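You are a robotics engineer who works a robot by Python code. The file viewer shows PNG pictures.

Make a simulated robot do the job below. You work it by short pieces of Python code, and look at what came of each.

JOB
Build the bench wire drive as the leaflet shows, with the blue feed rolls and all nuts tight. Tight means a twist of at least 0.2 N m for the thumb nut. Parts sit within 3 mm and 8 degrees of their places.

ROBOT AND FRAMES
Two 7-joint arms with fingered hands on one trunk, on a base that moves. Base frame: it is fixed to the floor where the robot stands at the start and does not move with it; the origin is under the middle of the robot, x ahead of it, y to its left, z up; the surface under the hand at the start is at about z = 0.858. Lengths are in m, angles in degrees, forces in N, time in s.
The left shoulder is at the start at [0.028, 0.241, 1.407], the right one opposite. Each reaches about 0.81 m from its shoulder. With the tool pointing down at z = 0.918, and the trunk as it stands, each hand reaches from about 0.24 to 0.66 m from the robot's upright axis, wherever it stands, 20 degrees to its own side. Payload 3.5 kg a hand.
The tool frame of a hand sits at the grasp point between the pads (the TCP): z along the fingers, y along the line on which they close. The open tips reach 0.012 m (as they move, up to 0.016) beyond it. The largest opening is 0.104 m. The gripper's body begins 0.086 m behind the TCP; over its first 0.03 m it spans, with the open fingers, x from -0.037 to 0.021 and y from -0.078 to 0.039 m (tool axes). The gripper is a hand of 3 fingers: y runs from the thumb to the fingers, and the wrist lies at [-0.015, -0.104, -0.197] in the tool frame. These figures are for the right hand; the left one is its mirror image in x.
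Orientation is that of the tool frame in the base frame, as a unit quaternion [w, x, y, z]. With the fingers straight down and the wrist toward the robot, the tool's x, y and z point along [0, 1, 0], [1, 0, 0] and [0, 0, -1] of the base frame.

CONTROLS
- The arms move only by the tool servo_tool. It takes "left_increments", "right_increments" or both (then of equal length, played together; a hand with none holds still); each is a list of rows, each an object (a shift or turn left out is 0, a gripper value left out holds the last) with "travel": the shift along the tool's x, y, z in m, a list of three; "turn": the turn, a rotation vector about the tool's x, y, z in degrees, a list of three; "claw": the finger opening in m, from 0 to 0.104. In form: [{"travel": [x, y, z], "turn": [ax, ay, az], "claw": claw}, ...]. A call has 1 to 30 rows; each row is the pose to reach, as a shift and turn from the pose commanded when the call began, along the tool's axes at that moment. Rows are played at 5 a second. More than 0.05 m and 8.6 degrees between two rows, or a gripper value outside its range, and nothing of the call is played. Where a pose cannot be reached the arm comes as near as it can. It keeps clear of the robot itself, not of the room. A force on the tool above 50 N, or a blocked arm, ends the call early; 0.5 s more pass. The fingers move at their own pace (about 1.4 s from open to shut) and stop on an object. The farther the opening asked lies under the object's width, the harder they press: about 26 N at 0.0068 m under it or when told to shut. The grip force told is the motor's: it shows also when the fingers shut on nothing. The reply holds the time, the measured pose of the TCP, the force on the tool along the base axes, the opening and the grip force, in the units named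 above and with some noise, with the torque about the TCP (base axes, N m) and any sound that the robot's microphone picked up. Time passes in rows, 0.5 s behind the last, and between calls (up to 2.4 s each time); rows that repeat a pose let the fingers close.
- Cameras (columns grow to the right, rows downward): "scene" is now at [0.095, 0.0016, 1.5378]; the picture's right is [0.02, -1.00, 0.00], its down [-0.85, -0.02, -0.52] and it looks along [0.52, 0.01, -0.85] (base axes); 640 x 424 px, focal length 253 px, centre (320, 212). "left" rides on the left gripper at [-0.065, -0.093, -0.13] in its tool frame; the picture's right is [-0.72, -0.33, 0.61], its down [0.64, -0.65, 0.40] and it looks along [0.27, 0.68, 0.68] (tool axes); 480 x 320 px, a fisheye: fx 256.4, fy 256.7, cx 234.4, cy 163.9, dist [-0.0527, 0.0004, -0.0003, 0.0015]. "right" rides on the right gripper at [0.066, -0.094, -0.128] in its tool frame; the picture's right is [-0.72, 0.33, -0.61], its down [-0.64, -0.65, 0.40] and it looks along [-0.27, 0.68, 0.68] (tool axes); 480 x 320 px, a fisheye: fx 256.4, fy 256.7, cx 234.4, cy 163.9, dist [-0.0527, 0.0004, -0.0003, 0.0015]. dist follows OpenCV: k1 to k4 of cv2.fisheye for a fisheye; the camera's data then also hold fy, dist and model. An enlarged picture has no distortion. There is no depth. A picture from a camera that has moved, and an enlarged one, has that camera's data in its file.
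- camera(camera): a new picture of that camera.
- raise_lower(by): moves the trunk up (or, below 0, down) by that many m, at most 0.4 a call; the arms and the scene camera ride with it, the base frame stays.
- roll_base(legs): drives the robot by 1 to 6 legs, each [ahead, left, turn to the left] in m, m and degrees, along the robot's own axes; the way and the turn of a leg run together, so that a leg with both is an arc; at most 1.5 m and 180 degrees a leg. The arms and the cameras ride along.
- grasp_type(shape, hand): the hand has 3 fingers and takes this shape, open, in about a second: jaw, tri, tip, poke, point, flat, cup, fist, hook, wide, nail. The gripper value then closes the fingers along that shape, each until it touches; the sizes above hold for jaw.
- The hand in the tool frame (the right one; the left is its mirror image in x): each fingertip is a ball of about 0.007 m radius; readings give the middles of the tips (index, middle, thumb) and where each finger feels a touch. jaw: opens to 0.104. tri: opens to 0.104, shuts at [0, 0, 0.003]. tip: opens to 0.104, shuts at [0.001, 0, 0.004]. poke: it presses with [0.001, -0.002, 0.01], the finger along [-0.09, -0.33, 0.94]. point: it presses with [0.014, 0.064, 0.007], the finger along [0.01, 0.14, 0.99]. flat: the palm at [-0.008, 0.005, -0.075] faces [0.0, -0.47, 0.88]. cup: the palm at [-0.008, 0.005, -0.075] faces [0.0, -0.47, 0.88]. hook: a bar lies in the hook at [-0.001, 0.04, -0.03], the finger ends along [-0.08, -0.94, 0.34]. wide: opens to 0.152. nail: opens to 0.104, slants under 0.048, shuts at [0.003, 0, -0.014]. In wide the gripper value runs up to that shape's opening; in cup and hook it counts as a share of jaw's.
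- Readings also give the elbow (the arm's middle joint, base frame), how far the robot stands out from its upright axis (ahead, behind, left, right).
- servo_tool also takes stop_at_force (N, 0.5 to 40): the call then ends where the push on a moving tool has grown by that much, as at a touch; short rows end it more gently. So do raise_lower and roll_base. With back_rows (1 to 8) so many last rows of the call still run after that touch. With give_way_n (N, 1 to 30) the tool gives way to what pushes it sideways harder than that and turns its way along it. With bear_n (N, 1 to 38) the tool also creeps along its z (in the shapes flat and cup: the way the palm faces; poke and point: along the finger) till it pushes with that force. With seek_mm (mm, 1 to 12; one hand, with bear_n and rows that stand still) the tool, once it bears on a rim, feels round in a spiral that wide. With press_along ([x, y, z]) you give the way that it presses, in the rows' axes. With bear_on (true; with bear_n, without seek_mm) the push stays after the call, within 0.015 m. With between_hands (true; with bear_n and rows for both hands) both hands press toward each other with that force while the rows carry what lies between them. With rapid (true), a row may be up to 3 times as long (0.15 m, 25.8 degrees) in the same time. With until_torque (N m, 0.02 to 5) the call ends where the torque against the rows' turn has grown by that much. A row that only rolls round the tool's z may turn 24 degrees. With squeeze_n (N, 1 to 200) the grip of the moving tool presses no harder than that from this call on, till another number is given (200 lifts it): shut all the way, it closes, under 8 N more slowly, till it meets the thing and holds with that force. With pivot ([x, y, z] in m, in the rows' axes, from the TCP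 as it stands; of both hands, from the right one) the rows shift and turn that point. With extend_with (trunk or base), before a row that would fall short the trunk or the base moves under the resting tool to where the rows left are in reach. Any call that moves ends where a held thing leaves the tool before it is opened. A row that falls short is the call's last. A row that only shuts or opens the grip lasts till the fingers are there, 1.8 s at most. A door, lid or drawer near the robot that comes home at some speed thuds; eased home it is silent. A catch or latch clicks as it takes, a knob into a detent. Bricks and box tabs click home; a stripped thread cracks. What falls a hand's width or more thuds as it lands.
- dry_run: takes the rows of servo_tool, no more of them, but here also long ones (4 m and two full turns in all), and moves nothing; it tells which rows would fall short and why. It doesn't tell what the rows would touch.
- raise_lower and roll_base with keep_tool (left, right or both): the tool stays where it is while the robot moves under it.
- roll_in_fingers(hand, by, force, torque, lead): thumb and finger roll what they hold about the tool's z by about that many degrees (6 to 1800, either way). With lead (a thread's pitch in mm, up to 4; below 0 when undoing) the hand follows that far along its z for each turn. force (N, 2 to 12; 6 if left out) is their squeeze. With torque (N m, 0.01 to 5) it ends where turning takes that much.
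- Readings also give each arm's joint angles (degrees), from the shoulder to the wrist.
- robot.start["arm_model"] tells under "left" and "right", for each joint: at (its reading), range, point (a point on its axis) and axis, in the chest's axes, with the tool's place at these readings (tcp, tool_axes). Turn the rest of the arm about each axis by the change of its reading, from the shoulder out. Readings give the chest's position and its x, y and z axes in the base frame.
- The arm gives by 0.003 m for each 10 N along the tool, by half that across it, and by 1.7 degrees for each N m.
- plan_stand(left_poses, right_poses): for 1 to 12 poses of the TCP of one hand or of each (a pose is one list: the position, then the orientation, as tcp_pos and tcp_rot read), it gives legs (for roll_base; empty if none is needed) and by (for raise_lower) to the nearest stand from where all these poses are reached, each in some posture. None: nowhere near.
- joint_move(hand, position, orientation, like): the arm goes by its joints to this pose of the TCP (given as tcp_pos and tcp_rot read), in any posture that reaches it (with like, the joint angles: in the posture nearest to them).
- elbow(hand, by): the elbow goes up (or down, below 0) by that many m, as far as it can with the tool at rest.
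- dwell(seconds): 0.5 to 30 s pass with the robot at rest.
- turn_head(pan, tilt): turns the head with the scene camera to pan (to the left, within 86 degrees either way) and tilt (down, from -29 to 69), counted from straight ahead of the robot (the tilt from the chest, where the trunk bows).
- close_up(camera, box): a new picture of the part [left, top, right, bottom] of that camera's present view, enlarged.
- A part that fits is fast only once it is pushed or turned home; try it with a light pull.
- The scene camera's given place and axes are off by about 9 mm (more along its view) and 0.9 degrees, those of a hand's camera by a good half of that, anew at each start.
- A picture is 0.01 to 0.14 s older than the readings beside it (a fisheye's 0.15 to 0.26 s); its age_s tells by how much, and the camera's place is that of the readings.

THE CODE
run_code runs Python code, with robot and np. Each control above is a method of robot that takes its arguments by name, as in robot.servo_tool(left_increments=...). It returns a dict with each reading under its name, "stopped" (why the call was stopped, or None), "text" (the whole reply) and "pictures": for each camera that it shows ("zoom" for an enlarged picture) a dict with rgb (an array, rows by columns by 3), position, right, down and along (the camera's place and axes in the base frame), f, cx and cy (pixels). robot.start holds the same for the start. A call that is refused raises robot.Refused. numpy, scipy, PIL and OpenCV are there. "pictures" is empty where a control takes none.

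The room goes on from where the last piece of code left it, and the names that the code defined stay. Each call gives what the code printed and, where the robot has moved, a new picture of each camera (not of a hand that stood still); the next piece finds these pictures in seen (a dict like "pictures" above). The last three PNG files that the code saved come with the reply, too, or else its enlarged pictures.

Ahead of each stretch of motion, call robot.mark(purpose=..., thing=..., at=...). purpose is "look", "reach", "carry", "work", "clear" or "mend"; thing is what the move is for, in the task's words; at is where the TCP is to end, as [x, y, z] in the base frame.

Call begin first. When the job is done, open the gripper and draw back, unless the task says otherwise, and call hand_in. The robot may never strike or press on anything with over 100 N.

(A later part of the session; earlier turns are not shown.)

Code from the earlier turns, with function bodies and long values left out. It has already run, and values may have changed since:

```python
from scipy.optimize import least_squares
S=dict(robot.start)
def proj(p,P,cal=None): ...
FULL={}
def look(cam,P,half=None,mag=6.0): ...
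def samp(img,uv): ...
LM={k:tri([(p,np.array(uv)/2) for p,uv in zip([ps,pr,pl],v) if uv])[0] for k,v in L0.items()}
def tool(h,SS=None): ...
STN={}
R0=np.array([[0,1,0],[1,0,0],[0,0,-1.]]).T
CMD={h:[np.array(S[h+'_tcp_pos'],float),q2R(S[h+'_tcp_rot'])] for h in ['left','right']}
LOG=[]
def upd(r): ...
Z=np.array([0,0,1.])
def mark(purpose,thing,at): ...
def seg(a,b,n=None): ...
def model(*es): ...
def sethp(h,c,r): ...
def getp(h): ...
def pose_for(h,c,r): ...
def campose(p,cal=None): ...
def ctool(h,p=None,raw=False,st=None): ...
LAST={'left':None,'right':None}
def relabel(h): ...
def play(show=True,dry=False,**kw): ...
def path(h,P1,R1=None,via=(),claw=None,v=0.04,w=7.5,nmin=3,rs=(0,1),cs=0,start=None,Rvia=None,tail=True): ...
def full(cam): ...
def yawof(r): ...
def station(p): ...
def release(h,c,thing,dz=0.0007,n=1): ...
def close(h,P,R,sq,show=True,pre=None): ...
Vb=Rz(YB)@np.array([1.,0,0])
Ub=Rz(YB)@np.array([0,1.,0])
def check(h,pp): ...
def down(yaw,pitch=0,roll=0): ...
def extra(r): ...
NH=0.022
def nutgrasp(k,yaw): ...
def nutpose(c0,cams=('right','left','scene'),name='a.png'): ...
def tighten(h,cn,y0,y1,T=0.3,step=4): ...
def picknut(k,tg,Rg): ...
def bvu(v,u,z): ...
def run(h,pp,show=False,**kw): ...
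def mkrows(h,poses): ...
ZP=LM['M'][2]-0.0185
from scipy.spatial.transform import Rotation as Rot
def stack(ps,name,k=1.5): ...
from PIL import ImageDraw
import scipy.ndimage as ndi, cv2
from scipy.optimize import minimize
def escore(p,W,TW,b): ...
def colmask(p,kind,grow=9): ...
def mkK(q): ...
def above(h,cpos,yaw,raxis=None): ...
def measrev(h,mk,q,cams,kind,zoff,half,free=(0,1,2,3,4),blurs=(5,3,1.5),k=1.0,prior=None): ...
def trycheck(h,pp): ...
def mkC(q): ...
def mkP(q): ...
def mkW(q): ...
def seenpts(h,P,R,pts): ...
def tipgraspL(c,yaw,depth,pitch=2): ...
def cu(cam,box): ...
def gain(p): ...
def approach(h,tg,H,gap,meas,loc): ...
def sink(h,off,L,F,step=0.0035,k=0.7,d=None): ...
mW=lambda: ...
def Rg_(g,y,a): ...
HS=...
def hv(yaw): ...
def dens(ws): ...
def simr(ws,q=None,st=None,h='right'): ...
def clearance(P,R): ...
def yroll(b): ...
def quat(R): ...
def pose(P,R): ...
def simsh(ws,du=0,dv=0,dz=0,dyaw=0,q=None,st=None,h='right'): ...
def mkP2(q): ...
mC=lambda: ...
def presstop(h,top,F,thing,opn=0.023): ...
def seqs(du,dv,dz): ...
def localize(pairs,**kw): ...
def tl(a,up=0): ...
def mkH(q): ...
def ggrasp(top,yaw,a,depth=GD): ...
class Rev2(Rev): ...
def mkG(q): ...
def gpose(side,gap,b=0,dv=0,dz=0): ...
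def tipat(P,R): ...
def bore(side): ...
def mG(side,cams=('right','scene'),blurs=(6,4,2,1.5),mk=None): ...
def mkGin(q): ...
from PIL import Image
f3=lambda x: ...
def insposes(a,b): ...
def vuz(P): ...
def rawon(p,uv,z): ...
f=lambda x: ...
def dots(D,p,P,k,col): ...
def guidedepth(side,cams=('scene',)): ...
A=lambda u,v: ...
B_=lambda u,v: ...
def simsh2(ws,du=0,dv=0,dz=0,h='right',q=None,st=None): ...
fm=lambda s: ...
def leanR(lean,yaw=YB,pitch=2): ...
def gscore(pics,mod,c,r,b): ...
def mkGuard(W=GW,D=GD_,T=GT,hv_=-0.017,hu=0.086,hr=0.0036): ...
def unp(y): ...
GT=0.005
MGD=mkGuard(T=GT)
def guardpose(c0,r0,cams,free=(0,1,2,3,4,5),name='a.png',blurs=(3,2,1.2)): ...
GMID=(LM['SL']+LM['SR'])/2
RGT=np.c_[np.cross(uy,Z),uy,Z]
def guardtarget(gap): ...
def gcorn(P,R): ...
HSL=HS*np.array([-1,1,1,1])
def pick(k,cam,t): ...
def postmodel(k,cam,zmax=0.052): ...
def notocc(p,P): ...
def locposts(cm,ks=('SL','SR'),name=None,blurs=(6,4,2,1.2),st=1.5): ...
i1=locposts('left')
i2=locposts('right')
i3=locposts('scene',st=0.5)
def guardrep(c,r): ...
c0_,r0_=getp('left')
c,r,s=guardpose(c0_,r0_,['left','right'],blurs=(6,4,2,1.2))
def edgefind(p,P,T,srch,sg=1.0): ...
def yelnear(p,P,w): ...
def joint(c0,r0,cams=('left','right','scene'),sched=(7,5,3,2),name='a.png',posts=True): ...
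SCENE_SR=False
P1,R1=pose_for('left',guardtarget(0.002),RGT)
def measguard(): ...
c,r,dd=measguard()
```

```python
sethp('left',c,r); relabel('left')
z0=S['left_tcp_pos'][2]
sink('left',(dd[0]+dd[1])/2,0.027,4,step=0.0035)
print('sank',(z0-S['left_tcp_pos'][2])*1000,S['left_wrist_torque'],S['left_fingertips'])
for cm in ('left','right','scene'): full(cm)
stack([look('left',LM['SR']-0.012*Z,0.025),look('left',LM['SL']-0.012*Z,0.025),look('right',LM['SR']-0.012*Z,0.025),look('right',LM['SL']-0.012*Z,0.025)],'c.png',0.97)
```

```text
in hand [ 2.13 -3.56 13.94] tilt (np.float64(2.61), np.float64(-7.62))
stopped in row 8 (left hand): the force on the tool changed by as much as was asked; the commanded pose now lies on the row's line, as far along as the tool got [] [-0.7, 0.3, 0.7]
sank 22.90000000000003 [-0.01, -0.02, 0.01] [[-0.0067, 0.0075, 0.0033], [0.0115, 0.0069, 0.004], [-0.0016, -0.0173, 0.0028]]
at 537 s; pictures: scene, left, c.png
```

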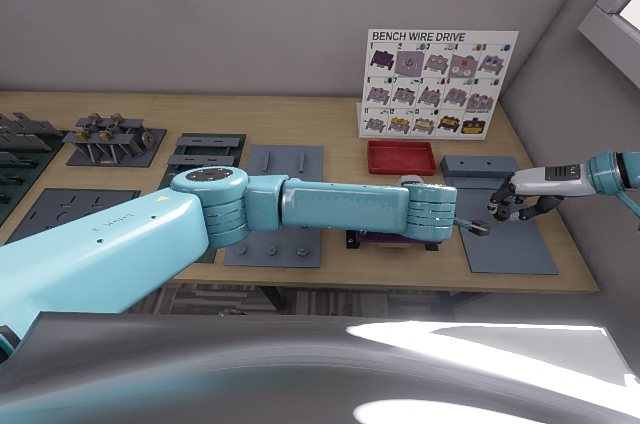

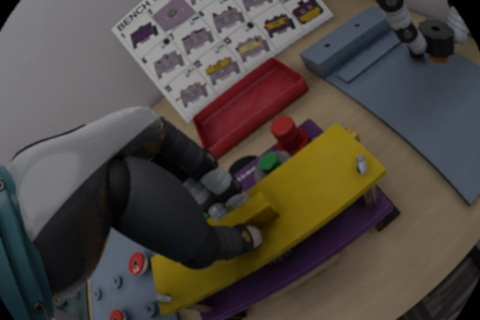

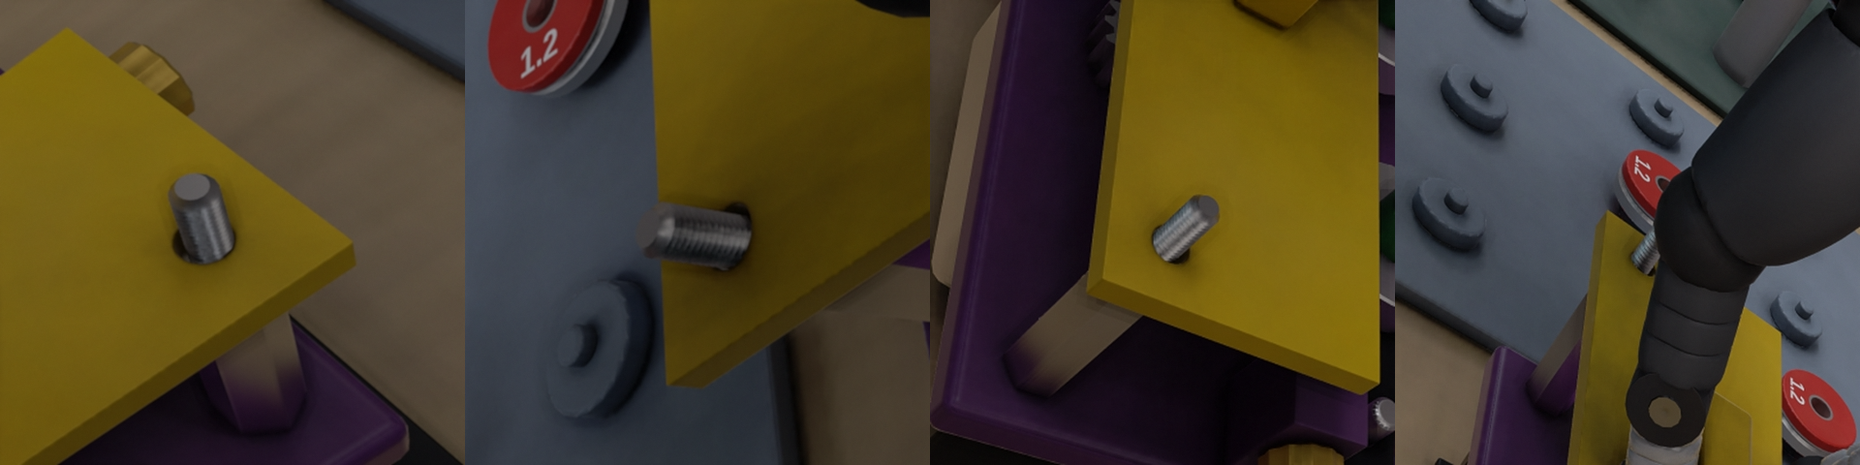

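```python
localize({'left':['SL','SR'],'right':['SR']})
c0_,r0_=getp('left'); c,r=joint(c0_,r0_,cams=('left','right'),sched=(4,3,2),posts=False); guardrep(c,r)
cn0,rn0=getp('right'); cn,rn,s=nutpose(cn0,cams=('right','left'),name='c.png'); print(f(cn-cn0),s); 
release('left',0.034,'yellow guard')
relabel('right')
P0=CMD['left'][0].copy()
PLw=bvu(0.07,0.27,1.03); RLw=down(-55,2)
ppl=path('left',PLw,RLw,via=[P0+0.04*Z,P0+0.07*Z,bvu(0.03,0.15,1.06)],v=0.04,rs=(0.25,0.88))
(P1,R1),_=above('right',LM['SR']+(NH+0.006)*Z,60)
ppr=path('right',P1,R1,via=[P1+0.02*Z],v=0.025)
ppr=[(CMD['right'][0],CMD['right'][1],None)]*max(6,len(ppl)-len(ppr))+ppr
check('left',ppl); check('right',ppr); print(len(ppl),len(ppr))
for i in range(len(ppr)):
    Pa,Ra,_=ppl[min(i,len(ppl)-1)]; Pb,Rb,_=ppr[i]
    a_=Pa+HSL[:,:3]@Ra.T; b_=Pb+HS[:,:3]@Rb.T
    print(vuz(Pa),vuz(Pb),round((np.linalg.norm(a_[:,None]-b_[None],axis=2)-HS[:,3][:,None]-HS[:,3][None]).min(),3))
```

```text
rms mm 0.093 n 1255 cost 1741 dof 2877 bad: [('left', 143, 'SL', np.float64(0.52)), ('right', 686, 'r2', np.float64(0.47)), ('right', 1806, 'n5', np.float64(0.55)), ('right', 1839, 'n6', np.float64(0.58))]
left est-cmd [1.54 0.08 0.29] [-0.1  -0.1  -0.03] stn rot [ 0.01 -0.02 -0.04]
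right est-cmd [ 0.44 -0.7  -0.27] [ 0.36 -0.09  0.1 ] stn rot [ 0.05  0.02 -0.  ]
med resid px 0.28 n 342 cams [[-0.2, -0.2, 0.3, 0.1, -0.1, -0.2], [-0.4, -0.1, -0.2, -0.0, -0.1, 0.3]]
SL hole off (v,u,z) [  0.66   0.55 -19.17]
SR hole off (v,u,z) [  0.47   0.46 -18.96]
rot (roll,pitch,yaw) [-0.01  1.39 -0.06]
[-1.03 -0.46  1.35] 5.985316359733723
released [0.4225, 0.0072, 0.9865] [-1.3, -0.1, 0.1] 0.0345 None
  check left: elbow u 0.402 z 1.172 ik err 0.1 end q [ 72.  43. -84. 110.  56. -52.  28.] margin [ 98.  10.  58.  29. 108.  19.  77.]
  check right: elbow u -0.283 z 1.241 ik err 0.1 end q [ 30.  73. -42. 117.  93. -54. -40.] margin [ 91.  61. 105.  26.  51.  61. 115.]
13 13
[-0.013  0.001  0.993] [-0.03  -0.176  1.027] 0.104
[-0.012  0.005  1.015] [-0.03  -0.176  1.027] 0.112
[-0.004  0.032  1.037] [-0.03  -0.176  1.027] 0.135
[0.007 0.068 1.046] [-0.03  -0.176  1.027] 0.164
[0.018 0.105 1.048] [-0.03  -0.176  1.027] 0.202
[0.029 0.142 1.048] [-0.03  -0.176  1.027] 0.242
[0.041 0.178 1.045] [-0.03  -0.168  1.027] 0.275
[0.052 0.215 1.041] [-0.031 -0.148  1.028] 0.297
[0.061 0.242 1.036] [-0.031 -0.126  1.027] 0.309
[0.066 0.258 1.033] [-0.032 -0.105  1.024] 0.301
[0.069 0.267 1.031] [-0.032 -0.089  1.018] 0.292
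[0.07 0.27 1.03] [-0.032 -0.086  1.012] 0.292
[0.07 0.27 1.03] [-0.032 -0.086  1.011] 0.293
at 538 s; pictures: scene, left, b.png, a.png, c.png
```

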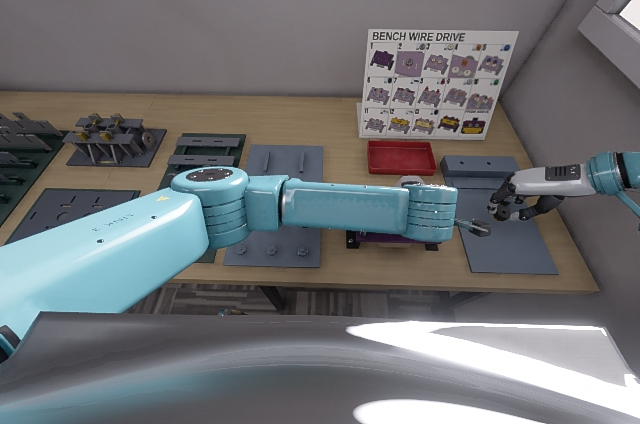

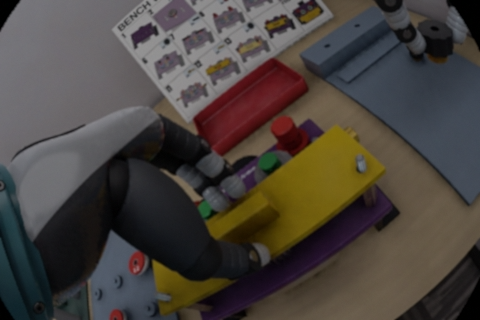

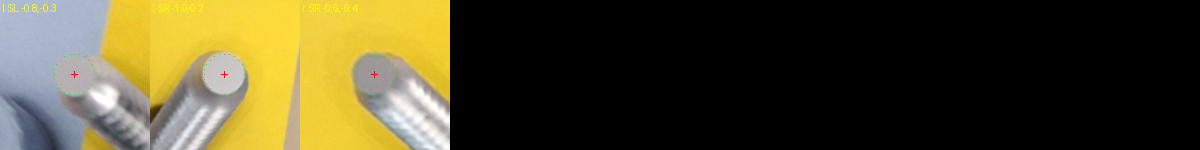

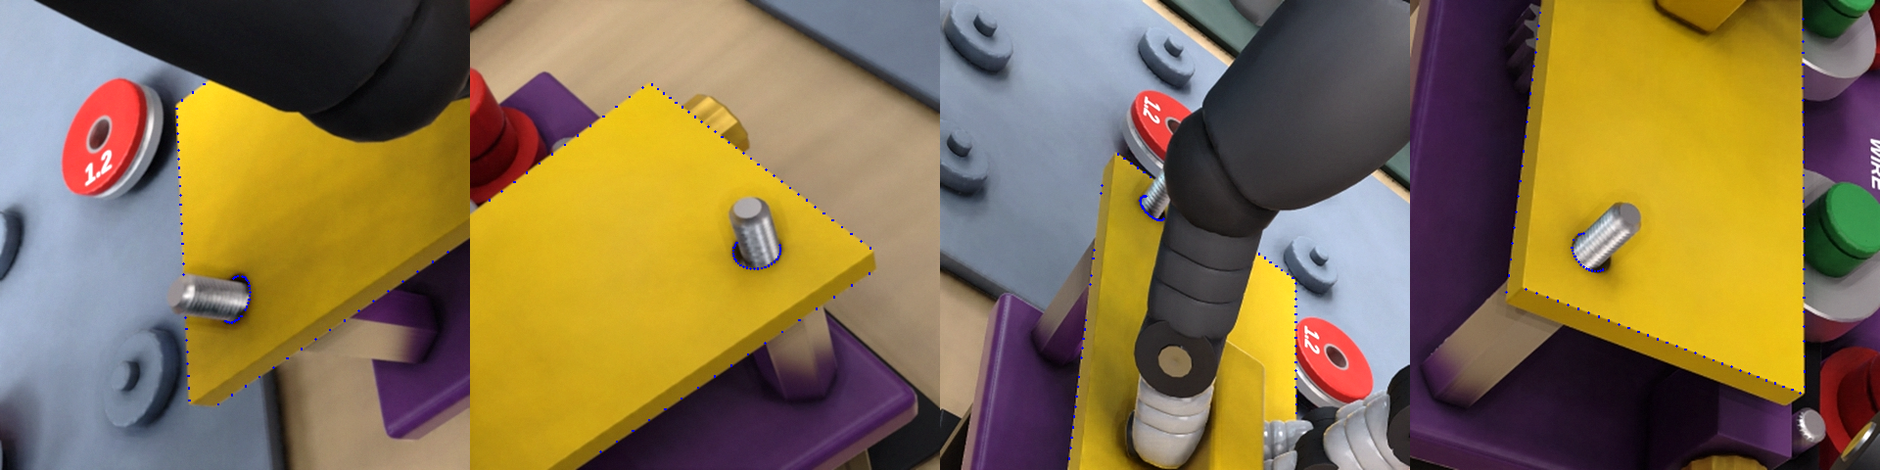

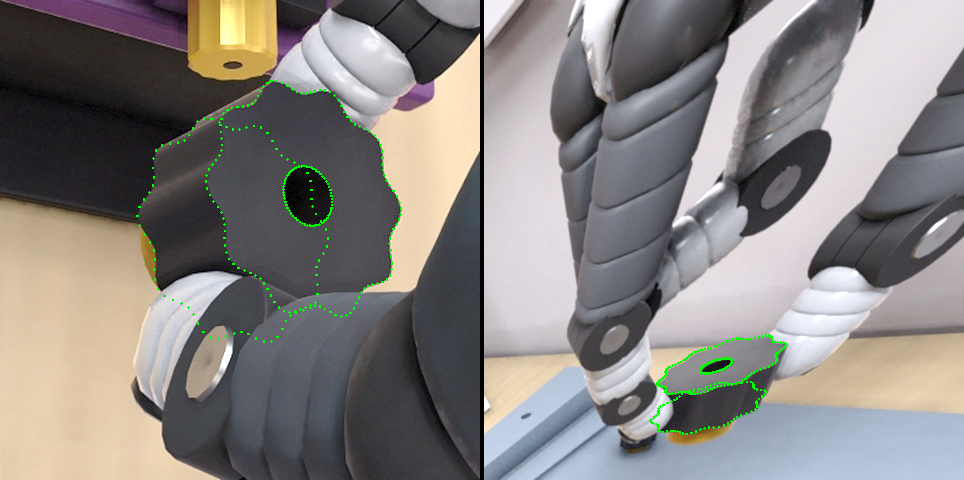

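```python
sethp('right',cn,rn)
(P1,R1),_=above('right',LM['SR']+(NH+0.005)*Z,60)
ppr=path('right',P1,R1,via=[P1+0.02*Z],v=0.02)
ppr=[(CMD['right'][0],CMD['right'][1],None)]*max(4,len(ppl)-len(ppr))+ppr
mark('carry','thumb nut for the right stud',P1-0.016*Z)
r=play(left=ppl,right=ppr,show=False); print(r['stopped'],extra(r),S['right_elbow'],S['right_opening'],S['right_finger_force'])
for cm in ('left','right','scene'): full(cm)
print({cm:[(k,proj(FULL[cm],LM[k]).round().tolist()) for k in ('SL','SR','r1','r2','n4')] for cm in ('left','right')})
stack([look(cm,LM['SR']+0.005*Z,0.03) for cm in ('right','left','scene')],'c.png',1.1)
```

```text
in hand [ 0.07 -0.19 -3.85] tilt (np.float64(1.23), np.float64(0.16))
None [] [0.0963, -0.285, 1.2422] 0.0231 6.3
{'left': [('SL', [398.0, 47.0]), ('SR', [377.0, -21.0]), ('r1', [305.0, 218.0]), ('r2', [350.0, 292.0]), ('n4', [331.0, -10.0])], 'right': [('SL', [220.0, 77.0]), ('SR', [201.0, 227.0]), ('r1', [250.0, 103.0]), ('r2', [221.0, 60.0]), ('n4', [239.0, 422.0])]}
Traceback (most recent call last):
  File "code258", line 9, in <module>
    stack([look(cm,LM['SR']+0.005*Z,0.03) for cm in ('right','left','scene')],'c.png',1.1)
           ~~~~^^^^^^^^^^^^^^^^^^^^^^^^^^
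  File "code8", line 22, in look
    return shot(cam,b)
  File "code42", line 5, in shot
    p=_shot(cam,box); p['t']=S['clock']; return p
  File "code6", line 16, in shot
    r=robot.close_up(camera=cam,box=[float(b) for b in box]); p=r['pictures']['zoom']
Refused: -5.453671824176169 is not a number from 0 to 320
at 542 s; pictures: scene, right, left, 2738_zoom.png
```

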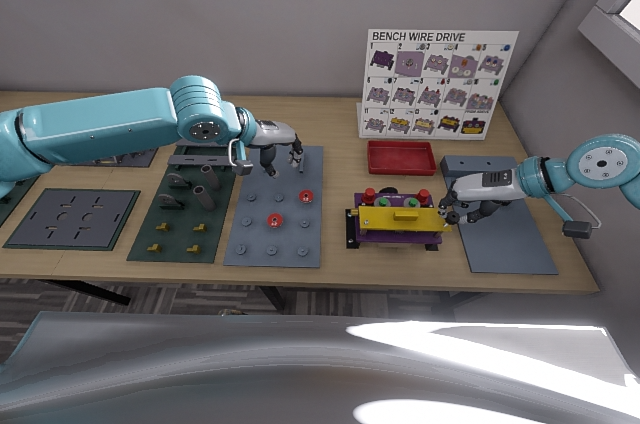

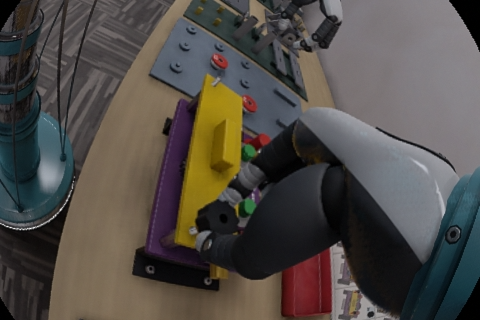

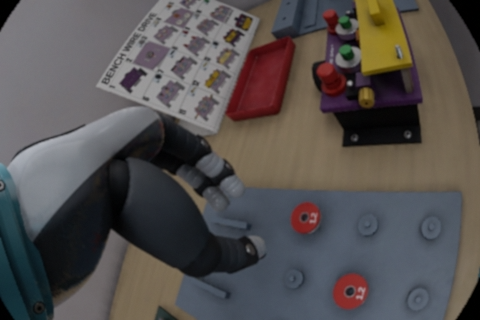

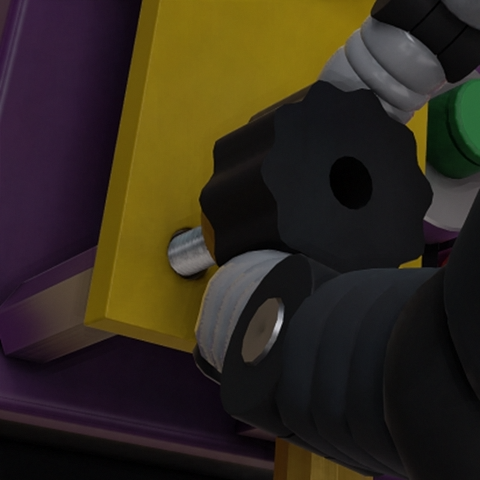

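```python
localize({'right':['SL','r1','r2'],'scene':['SL','r1','r2','n4'],'left':['SL','r1','r2']})
SCENE_SR=True
cGd,rGd=joint(guardtarget(-0.020),RGT,cams=('right','scene'),sched=(7,5,3,2),name='c.png'); guardrep(cGd,rGd)
relabel('right')
cn0,rn0=getp('right'); cn,rn,s=nutpose(cn0,cams=('right','scene')); print(f(cn-cn0),s,'bottom off',f(cn-NH*Z-LM['SR']))
```

```text
rms mm 0.169 n 1265 cost 1817 dof 2903 bad: [('left', 143, 'SL', np.float64(0.52)), ('right', 686, 'r2', np.float64(0.47)), ('right', 1806, 'n5', np.float64(0.55)), ('right', 1839, 'n6', np.float64(0.58)), ('scene', 2340, 'n4', np.float64(5.0))]
drop scene n4 5.0
rms mm 0.093 n 1264 cost 1755 dof 2901 bad: [('left', 143, 'SL', np.float64(0.52)), ('right', 686, 'r2', np.float64(0.47)), ('right', 1806, 'n5', np.float64(0.55)), ('right', 1839, 'n6', np.float64(0.58))]
right est-cmd [-0.21 -0.81  0.75] [-0.21  0.07  0.02] stn rot [ 0.08 -0.04 -0.07]
left est-cmd [ 1.78 -1.66  1.37] [ 0.11 -0.19 -0.34] stn rot [0.   0.02 0.07]
med resid px 0.31 n 738 cams [[1.5, 1.9, -0.1, -1.2, 0.6, 1.0], [-0.3, 0.1, 0.2, 0.2, -0.2, 0.5]]
SL hole off (v,u,z) [  0.25   0.63 -19.23]
SR hole off (v,u,z) [  0.25   0.54 -19.2 ]
rot (roll,pitch,yaw) [0.05 3.59 0.  ]
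[ 0.2   0.11 -0.27] 6.641648656999472 bottom off [ 0.19 -0.22  4.25]
at 542 s; pictures: b.png, c.png, a.png
```

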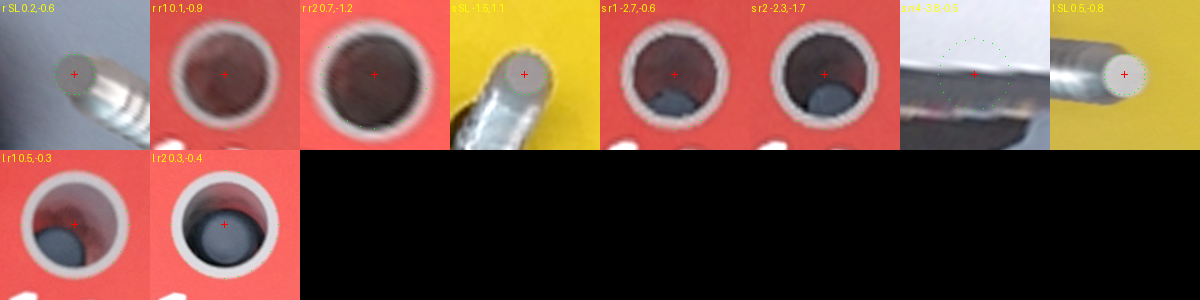

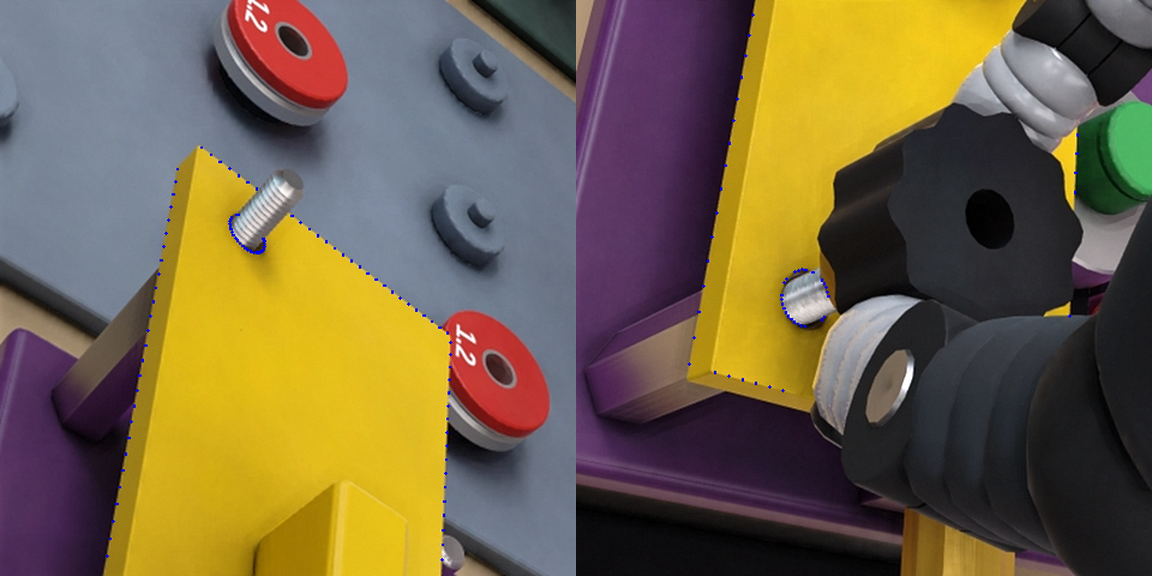

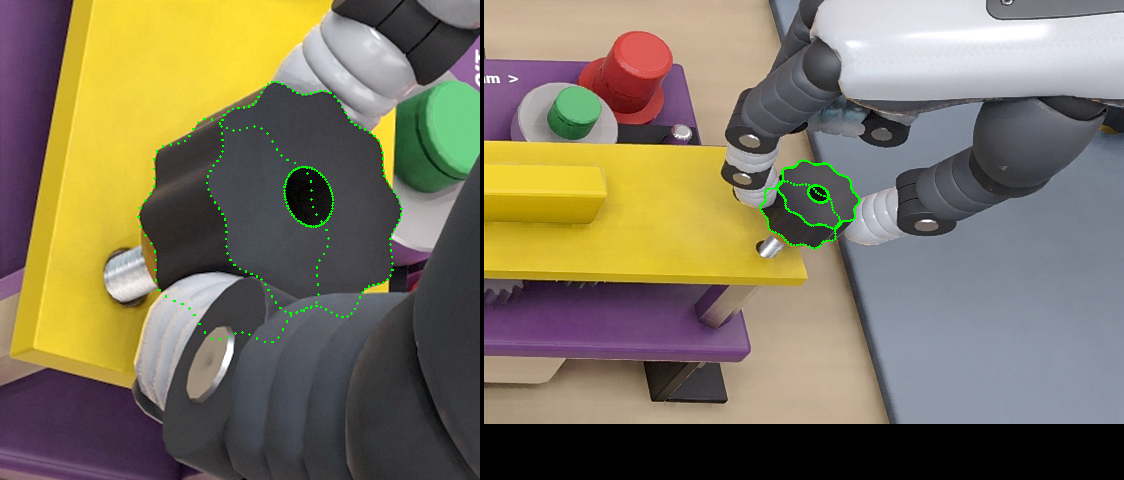

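```python
sethp('right',cn,rn)
z0=S['right_tcp_pos'][2]
sink('right',cn-NH*Z-LM['SR'],0.020,3,step=0.0035)
print('sank',(z0-S['right_tcp_pos'][2])*1000,S['right_fingertips'])
def nutcheck(k,cams=('right','scene'),loc=None):
    localize(loc or {'right':['SL','r1','r2'],'scene':['SL','r1','r2']}); 
    c0=np.r_[LM[k][:2],getp('right')[0][2]]
    cn,rn,s=nutpose(c0,cams=cams); print('nut off',f(cn-np.r_[LM[k][:2],ZP+0.0516+NH]),'phase',round(yawof(rn),1),round(s,1)); return cn,rn
cn,rn=nutcheck('SR'); relabel('right')
```

```text
in hand [-0.08 -0.02 -3.58] tilt (np.float64(1.24), np.float64(0.03))
stopped in row 6 (right hand): the force on the tool changed by as much as was asked; the commanded pose now lies on the row's line, as far along as the tool got [] [1.0, -1.1, 1.1]
sank 17.199999999999992 [[0.0004, 0.0171, 0.0039], [-0.0078, -0.0023, -0.0584], [0.001, -0.0184, 0.0027]]
rms mm 0.099 n 1270 cost 1823 dof 2916 bad: [('left', 143, 'SL', np.float64(0.52)), ('right', 686, 'r2', np.float64(0.47)), ('right', 1806, 'n5', np.float64(0.55)), ('right', 1839, 'n6', np.float64(0.58)), ('right', 2335, 'r1', np.float64(0.69)), ('right', 2336, 'r2', np.float64(0.6))]
right est-cmd [ 0.88 -1.74 -0.73] [0.11 0.04 0.03] stn rot [ 0.07 -0.04  0.  ]
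nut off [0.27 0.09 3.71] phase 17.9 6.2
at 543 s; pictures: scene, right, b.png, a.png
```

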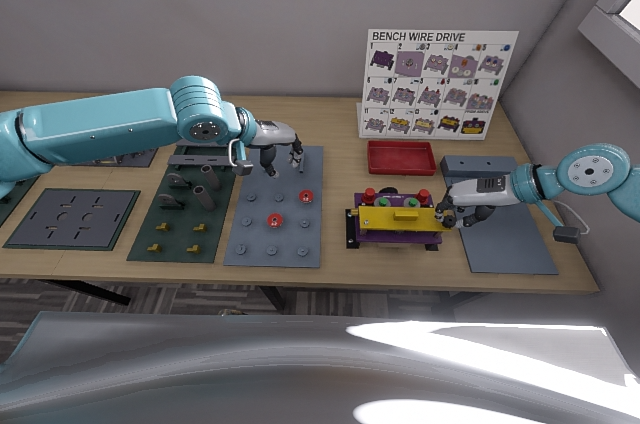

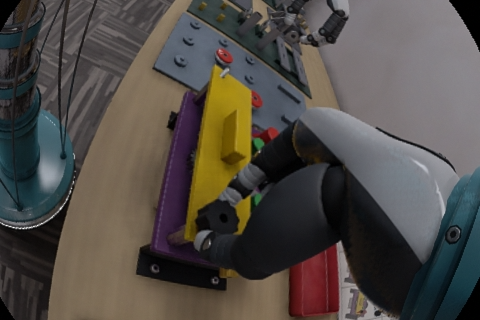

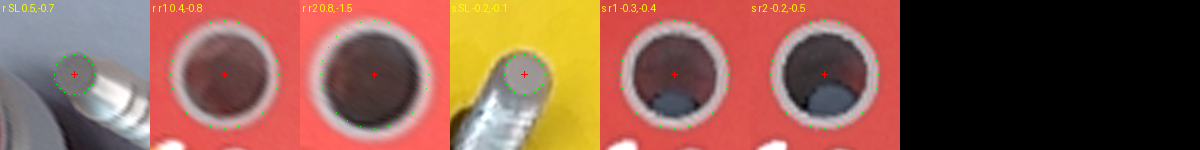

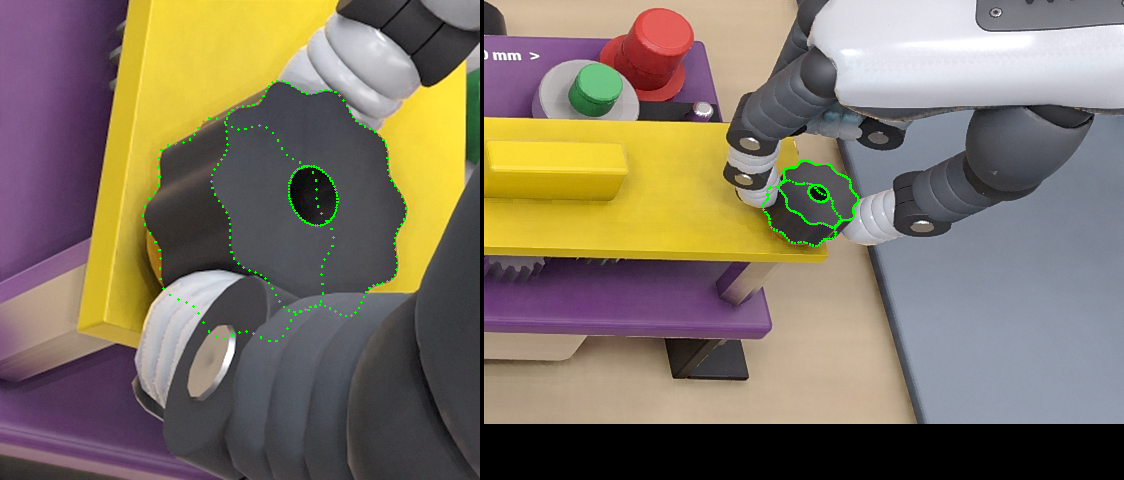

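```python
mark('work','thumb nut on the right stud',CMD['right'][0]-0.003*Z)
r=upd(robot.roll_in_fingers(hand='right',by=1300,lead=1.0,torque=0.1)); print(extra(r),r['stopped'],S['right_tcp_pos'],S['right_force'],S['right_opening'],S['clock'])
CMD['right']=list(tool('right')); LAST['right']=None
cn,rn=nutcheck('SR',loc={'right':['SL'],'scene':['SL','r1','r2']}); relabel('right')
```

```text
['fingers rolled: 901.0', 'strokes: 23', 'stopped: the twist at the wrist rose to the torque asked for'] the twist at the wrist rose to the torque asked for [0.3894, -0.0737, 0.99] [0.1, 0.0, -0.5] 0.0344 602.2
rms mm 0.099 n 1274 cost 1828 dof 2927 bad: [('left', 143, 'SL', np.float64(0.52)), ('right', 686, 'r2', np.float64(0.47)), ('right', 1806, 'n5', np.float64(0.55)), ('right', 1839, 'n6', np.float64(0.58)), ('right', 2335, 'r1', np.float64(0.69)), ('right', 2336, 'r2', np.float64(0.6))]
right est-cmd [ 0.73 -0.85 -1.03] [-0.    0.07  0.15] stn rot [-0.02 -0.01 -0.02]
nut off [ 0.73 -0.62  0.13] phase -11.8 5.5
at 602 s; pictures: scene, right, b.png, a.png
```

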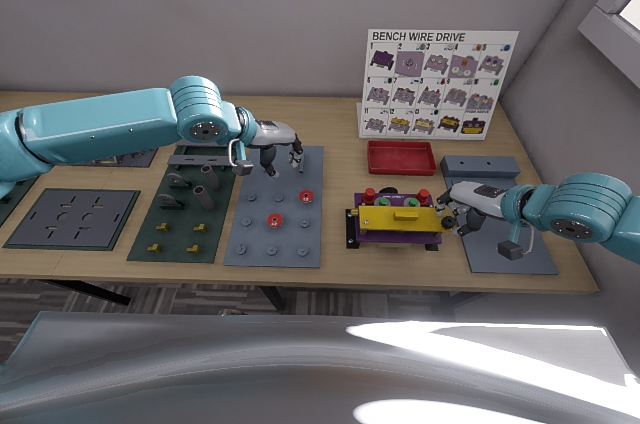

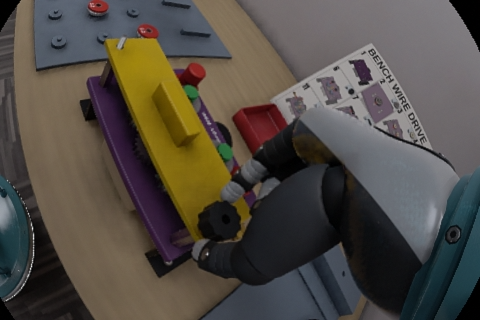

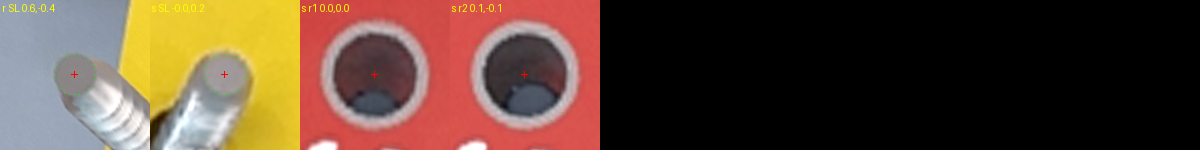

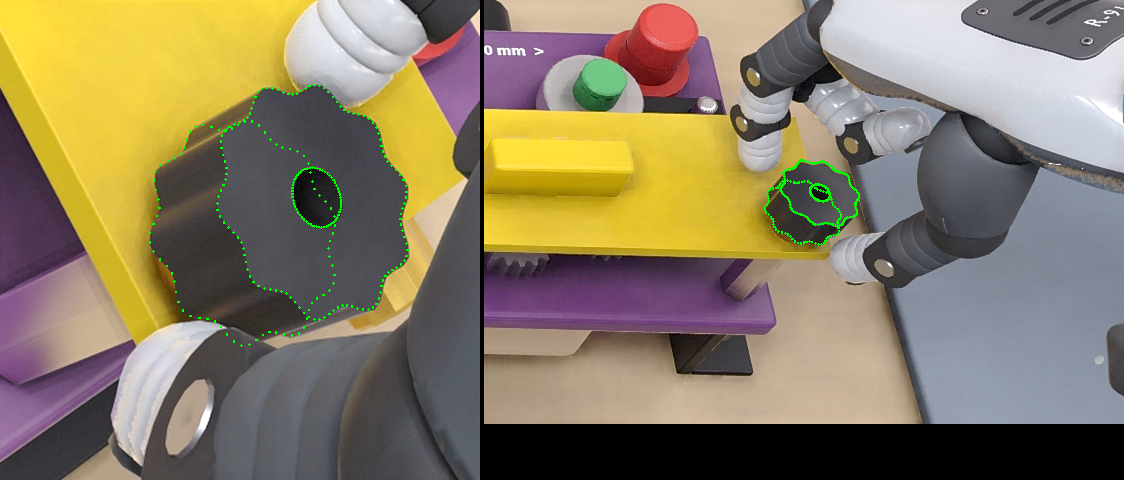

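```python
for l in LOG:
    if l.get('stopped') and 'torque' in l['stopped']: print(l['clock'],l['stopped'][:60],l['right_wrist_torque'],l['right_finger_force'],l['right_opening'])
Rc_=CMD['right'][1].copy(); y0=yawof(Rc_@R0.T); print('yaw',y0)
Pc_=cn-0.0065*Z-Rc_@np.array([0,-0.0004,0.0035]); print(f(Pc_-CMD['right'][0]))
mark('work','thumb nut on the right stud',Pc_)
close('right',Pc_,Rc_,18)
ph0=yawof(rn)
r=tighten('right',cn,y0,y0-68,T=0.3)
full('right');full('scene')
c2_,r2_,s=nutpose(cn,cams=('right','scene')); print('phase change (mod 36)',round((yawof(r2_)-ph0)%36-36,1),f(c2_-cn),S['right_finger_force'],S['right_opening'])
```

```text
188.4 stopped in row 10 (right hand): the torque grew by the amoun [0.03, 0.0, 0.27] 17.8 0.0189
230.3 the twist at the wrist rose to the torque asked for [0.0, -0.02, 0.02] 0.1 0.029
268.6 the twist at the wrist rose to the torque asked for [0.01, -0.01, -0.06] 0.1 0.0273
273.4 stopped in row 11 (right hand): the torque grew by the amoun [-0.02, 0.01, 0.26] 18.0 0.019
602.2 the twist at the wrist rose to the torque asked for [-0.02, -0.02, -0.01] 0.1 0.0344
yaw 18.537379448310695
[ 1.16 -1.13  1.04]
grip 0.0209 17.3 F [1.4, -0.3, 0.3] tips [[0.0011, 0.0164, 0.004], [-0.0089, -0.0026, -0.0549], [-0.0016, -0.0188, 0.0028]] touch [[0.0001, 0.0124, 0.0037], None, [0.0019, -0.0154, 0.0032]] None
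  check right: elbow u -0.268 z 1.108 ik err 0.0 end q [  17.   43.  -39.  135.    5. -111.   85.] margin [ 78.  66. 108.   6. 123.   4.  87.]
turned to -32.8 F [-0.6, -0.5, 0.0] T [0.03, 0.01, 0.32] tips [[0.0024, 0.0149, 0.0041], [-0.0092, -0.0024, -0.0575], [-0.0035, -0.0188, 0.0023]] stopped in row 14 (right hand): the torque grew by the amount asked; the commanded pose is now the measured one []
phase change (mod 36) -11.6 [ 1.05  0.27 -1.04] 18.2 0.02
at 609 s; pictures: scene, right, a.png
```

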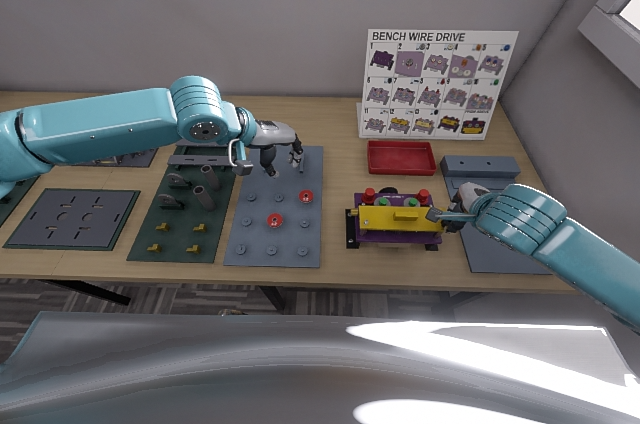

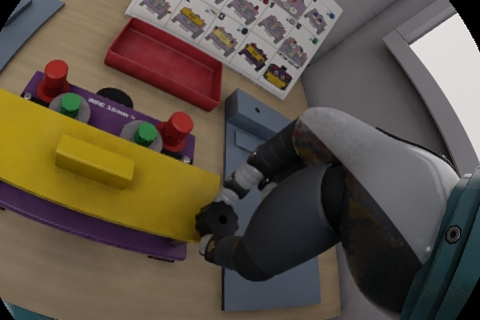

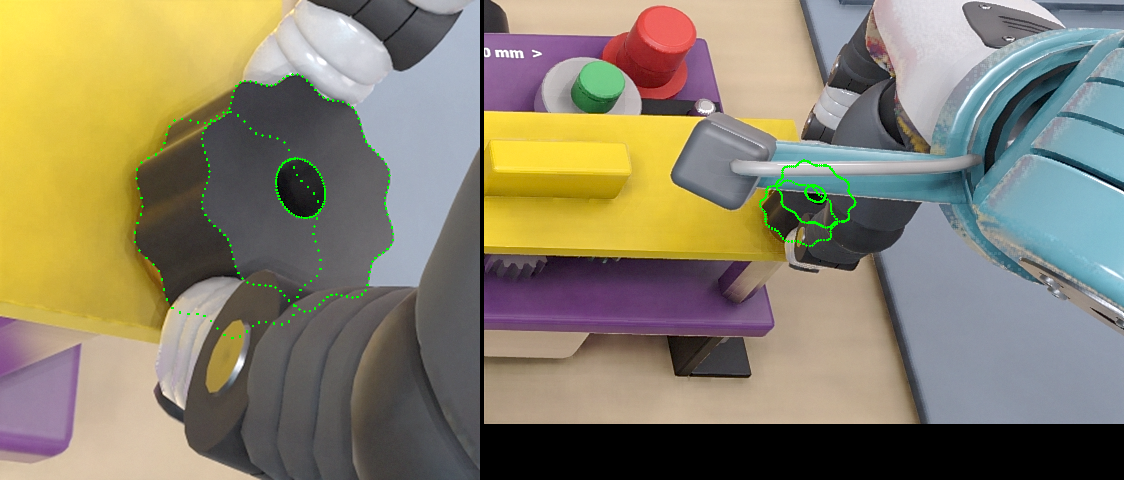

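```python
release('right',0.043,'thumb nut on the right stud')
tgn,Rn=nutgrasp('n4',-15)
P0=CMD['right'][0].copy(); Ph=tgn+0.022*Z
pp=path('right',Ph,Rn,via=[P0+0.04*Z,P0+0.06*Z-0.03*Ub,Ph+0.12*Z+0.04*Ub,Ph+0.05*Z],v=0.04)
for P,R,c_ in pp: print(vuz(P),end=' ')
mark('reach','thumb nut for the left stud',tgn)
run('right',pp); print(S['right_elbow'])
localize({'right':['n4'],'scene':['SL','r1','r2']}); relabel('right')
stack([look('scene',GMID,0.08)],'c.png',2.2)
```

```text
released [0.3893, -0.0766, 0.9906] [-0.4, -0.7, 0.0] 0.0416 None
[-0.031 -0.087  0.997] [-0.027 -0.097  1.015] [-0.01  -0.126  1.025] [ 0.011 -0.16   1.024] [ 0.032 -0.192  1.017] [ 0.052 -0.225  1.007] [ 0.072 -0.256  0.992] [ 0.089 -0.285  0.972] [ 0.102 -0.309  0.947] [ 0.106 -0.321  0.925] [ 0.107 -0.324  0.91 ] [ 0.108 -0.325  0.902] [ 0.108 -0.325  0.899] [ 0.108 -0.325  0.898]   check right: elbow u -0.261 z 1.137 ik err 0.1 end q [ 25.  57. -31.  72.  57. -38.   9.] margin [ 79.  75. 111.   4. 107.  18.  96.]
right 14 rows t 613.6 [0.4883, -0.3342, 0.9015] F [0.0, -0.5, -1.2] open 0.0409 0.1 []
[0.1206, -0.2514, 1.1711]
rms mm 0.099 n 1278 cost 1840 dof 2938 bad: [('left', 143, 'SL', np.float64(0.52)), ('right', 686, 'r2', np.float64(0.47)), ('right', 1806, 'n5', np.float64(0.55)), ('right', 1839, 'n6', np.float64(0.58)), ('right', 2335, 'r1', np.float64(0.69)), ('right', 2336, 'r2', np.float64(0.6))]
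right est-cmd [-0.21 -0.3   1.51] [ 0.21 -0.11 -0.09] stn rot [ 0.07 -0.05  0.02]
at 614 s; pictures: scene, right, b.png, c.png
```

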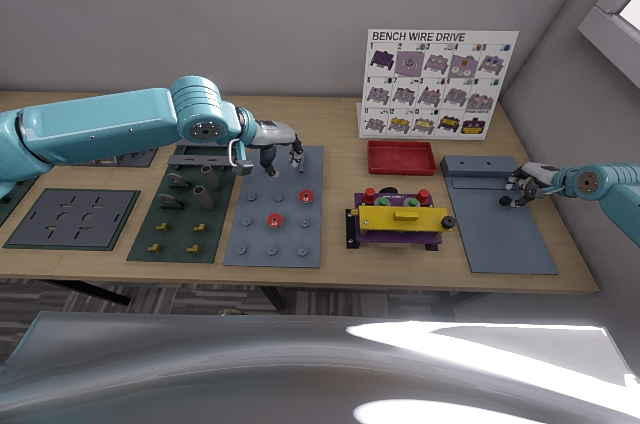

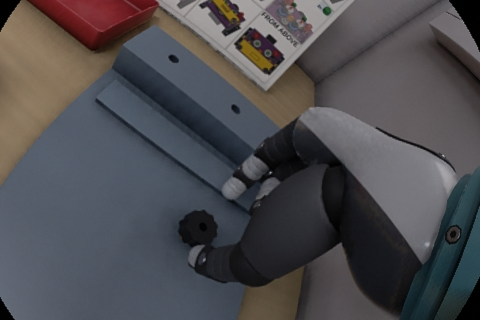

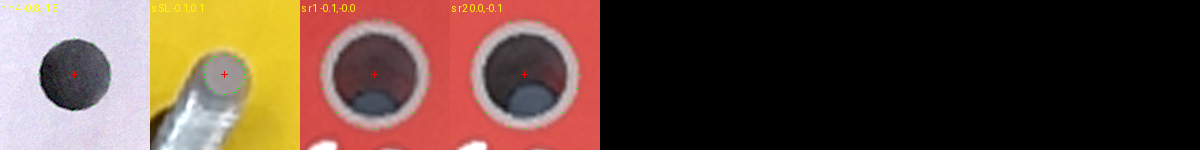

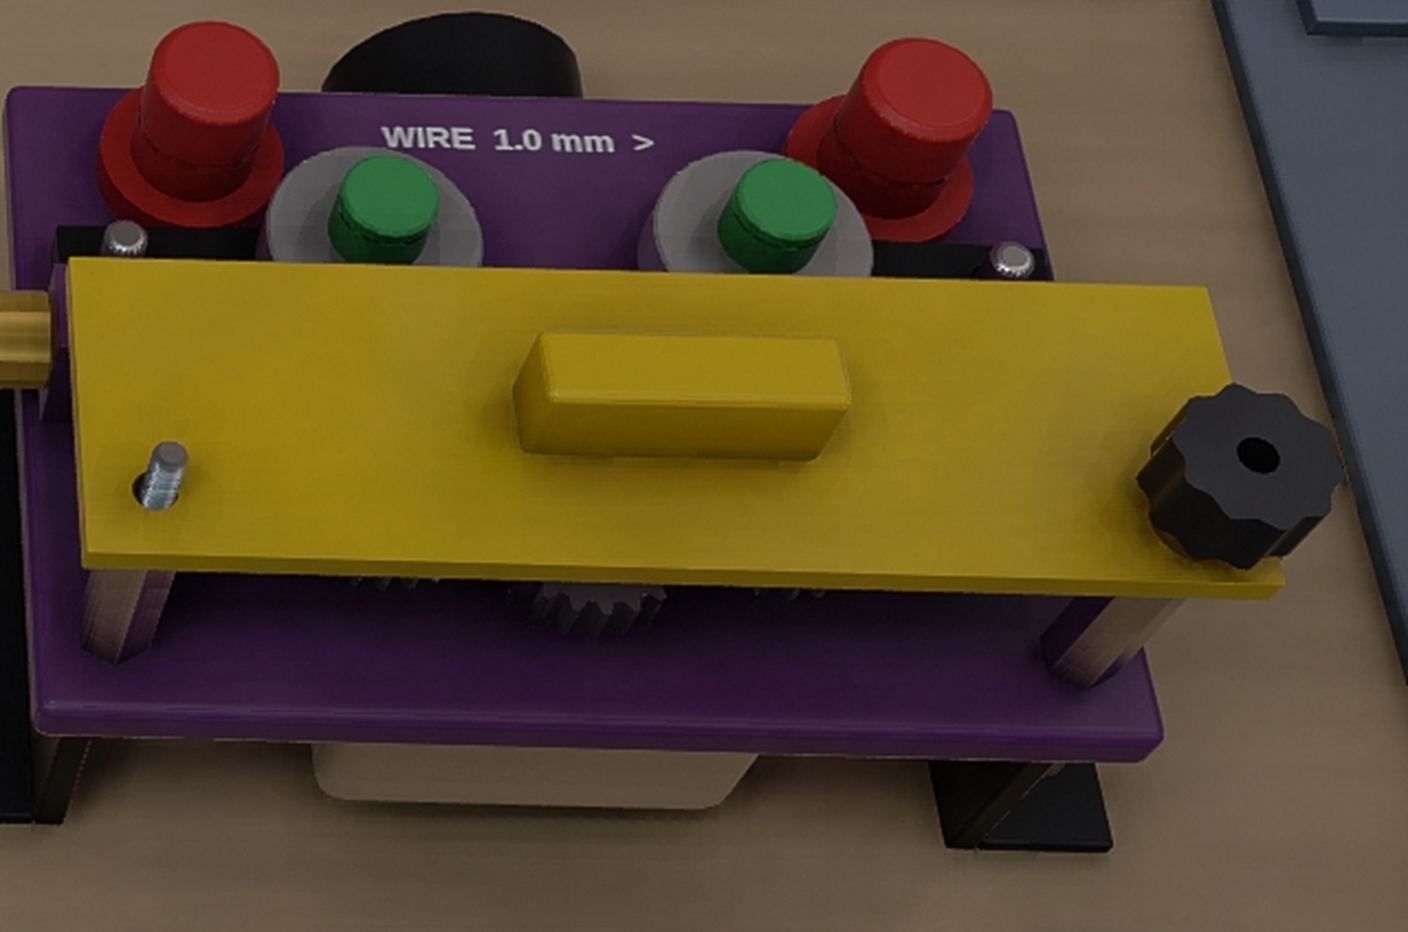

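```python
run('right',path('right',tgn,Rn,via=[tgn+0.014*Z],v=0.01,nmin=5))
localize({'right':['n4']}); relabel('right')
t,R=ctool('right'); print('nut',(R.T@(LM['n4']-t)*1000).round(2),'want',(Rn.T@(LM['n4']-tgn)*1000).round(2))
rn=picknut('n4',tgn,Rn)
(P1,R1),_=above('right',LM['SL']+(NH+0.005)*Z,60)
P0=CMD['right'][0].copy()
pp=path('right',P1,R1,via=[P0+0.08*Z,P0+0.18*Z,bvu(0.0,-0.1,1.08),P1+0.06*Z,P1+0.03*Z],v=0.04,rs=(0.25,0.88))
for P,R,c_ in pp: print(vuz(P),end=' ')
check('right',pp)
d=robot.dry_run(right_increments=mkrows('right',pp)); print(d['text'][:300])
a_=CMD['left'][0]+HSL[:,:3]@CMD['left'][1].T
for yw in (60,20,-35):
    b_=P1+HS[:,:3]@down(yw,1).T
    print(yw,round((np.linalg.norm(a_[:,None]-b_[None],axis=2)-HS[:,3][:,None]-HS[:,3][None]).min(),3))
```

```text
check right: elbow u -0.227 z 1.160 ik err 0.1 end q [ 24.  54. -30.  68.  57. -37.   6.] margin [ 90.  77. 117.  66. 107.  76. 164.]
right 5 rows t 614.8 [0.4864, -0.3342, 0.8771] F [0.1, -0.6, 0.3] open 0.0409 0.1 []
rms mm 0.099 n 1279 cost 1842 dof 2943 bad: [('left', 143, 'SL', np.float64(0.52)), ('right', 686, 'r2', np.float64(0.47)), ('right', 1806, 'n5', np.float64(0.55)), ('right', 1839, 'n6', np.float64(0.58)), ('right', 2335, 'r1', np.float64(0.69)), ('right', 2336, 'r2', np.float64(0.6))]
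right est-cmd [-0.58 -0.36  0.13] [-0.32  0.04 -0.16] stn rot [ 0.03 -0.01  0.  ]
nut [ 0.49  0.17 -2.37] want [ 0.  -0.3 -2.5]
grip 0.0211 0.8 F [-0.6, 0.8, 0.2] tips [[0.0007, 0.0188, 0.0039], [-0.0086, -0.0044, -0.0481], [0.0009, -0.0196, 0.0043]] touch [[-0.0013, 0.0128, 0.0042], None, [0.0009, -0.012, 0.0039]] None
in hand [-1.27  1.09 -2.48] tilt (np.float64(0.95), np.float64(0.07))
[ 0.108 -0.325  0.881] [ 0.107 -0.325  0.895] [ 0.107 -0.323  0.917] [ 0.103 -0.314  0.947] [ 0.094 -0.294  0.979] [ 0.082 -0.265  1.003] [ 0.069 -0.232  1.021] [ 0.056 -0.198  1.035] [ 0.042 -0.162  1.044] [ 0.029 -0.125  1.051] [ 0.017 -0.088  1.055] [ 0.005 -0.05   1.058] [-0.007 -0.012  1.057] [-0.017  0.023  1.054] [-0.025  0.05   1.048] [-0.029  0.069  1.04 ] [-0.032  0.081  1.03 ] [-0.033  0.085  1.021] [-0.033  0.085  1.015] [-0.033  0.085  1.012] [-0.033  0.085  1.011] [-0.033  0.085  1.01 ]   check right: elbow u -0.266 z 1.142 ik err 0.2 end q [ 37.  43. -49. 123.  61. -69.  -9.] margin [ 84.  66.  98.  10. 103.  40. 138.]
every row is in reach
right fingertips at the last pose, as now bent (base frame): [[0.426, 0.111, 1.008], [0.422, 0.086, 1.059], [0.407, 0.078, 1.007]]
60 0.144
20 0.145
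-35 0.068
at 616 s; pictures: scene, right, b.png
```

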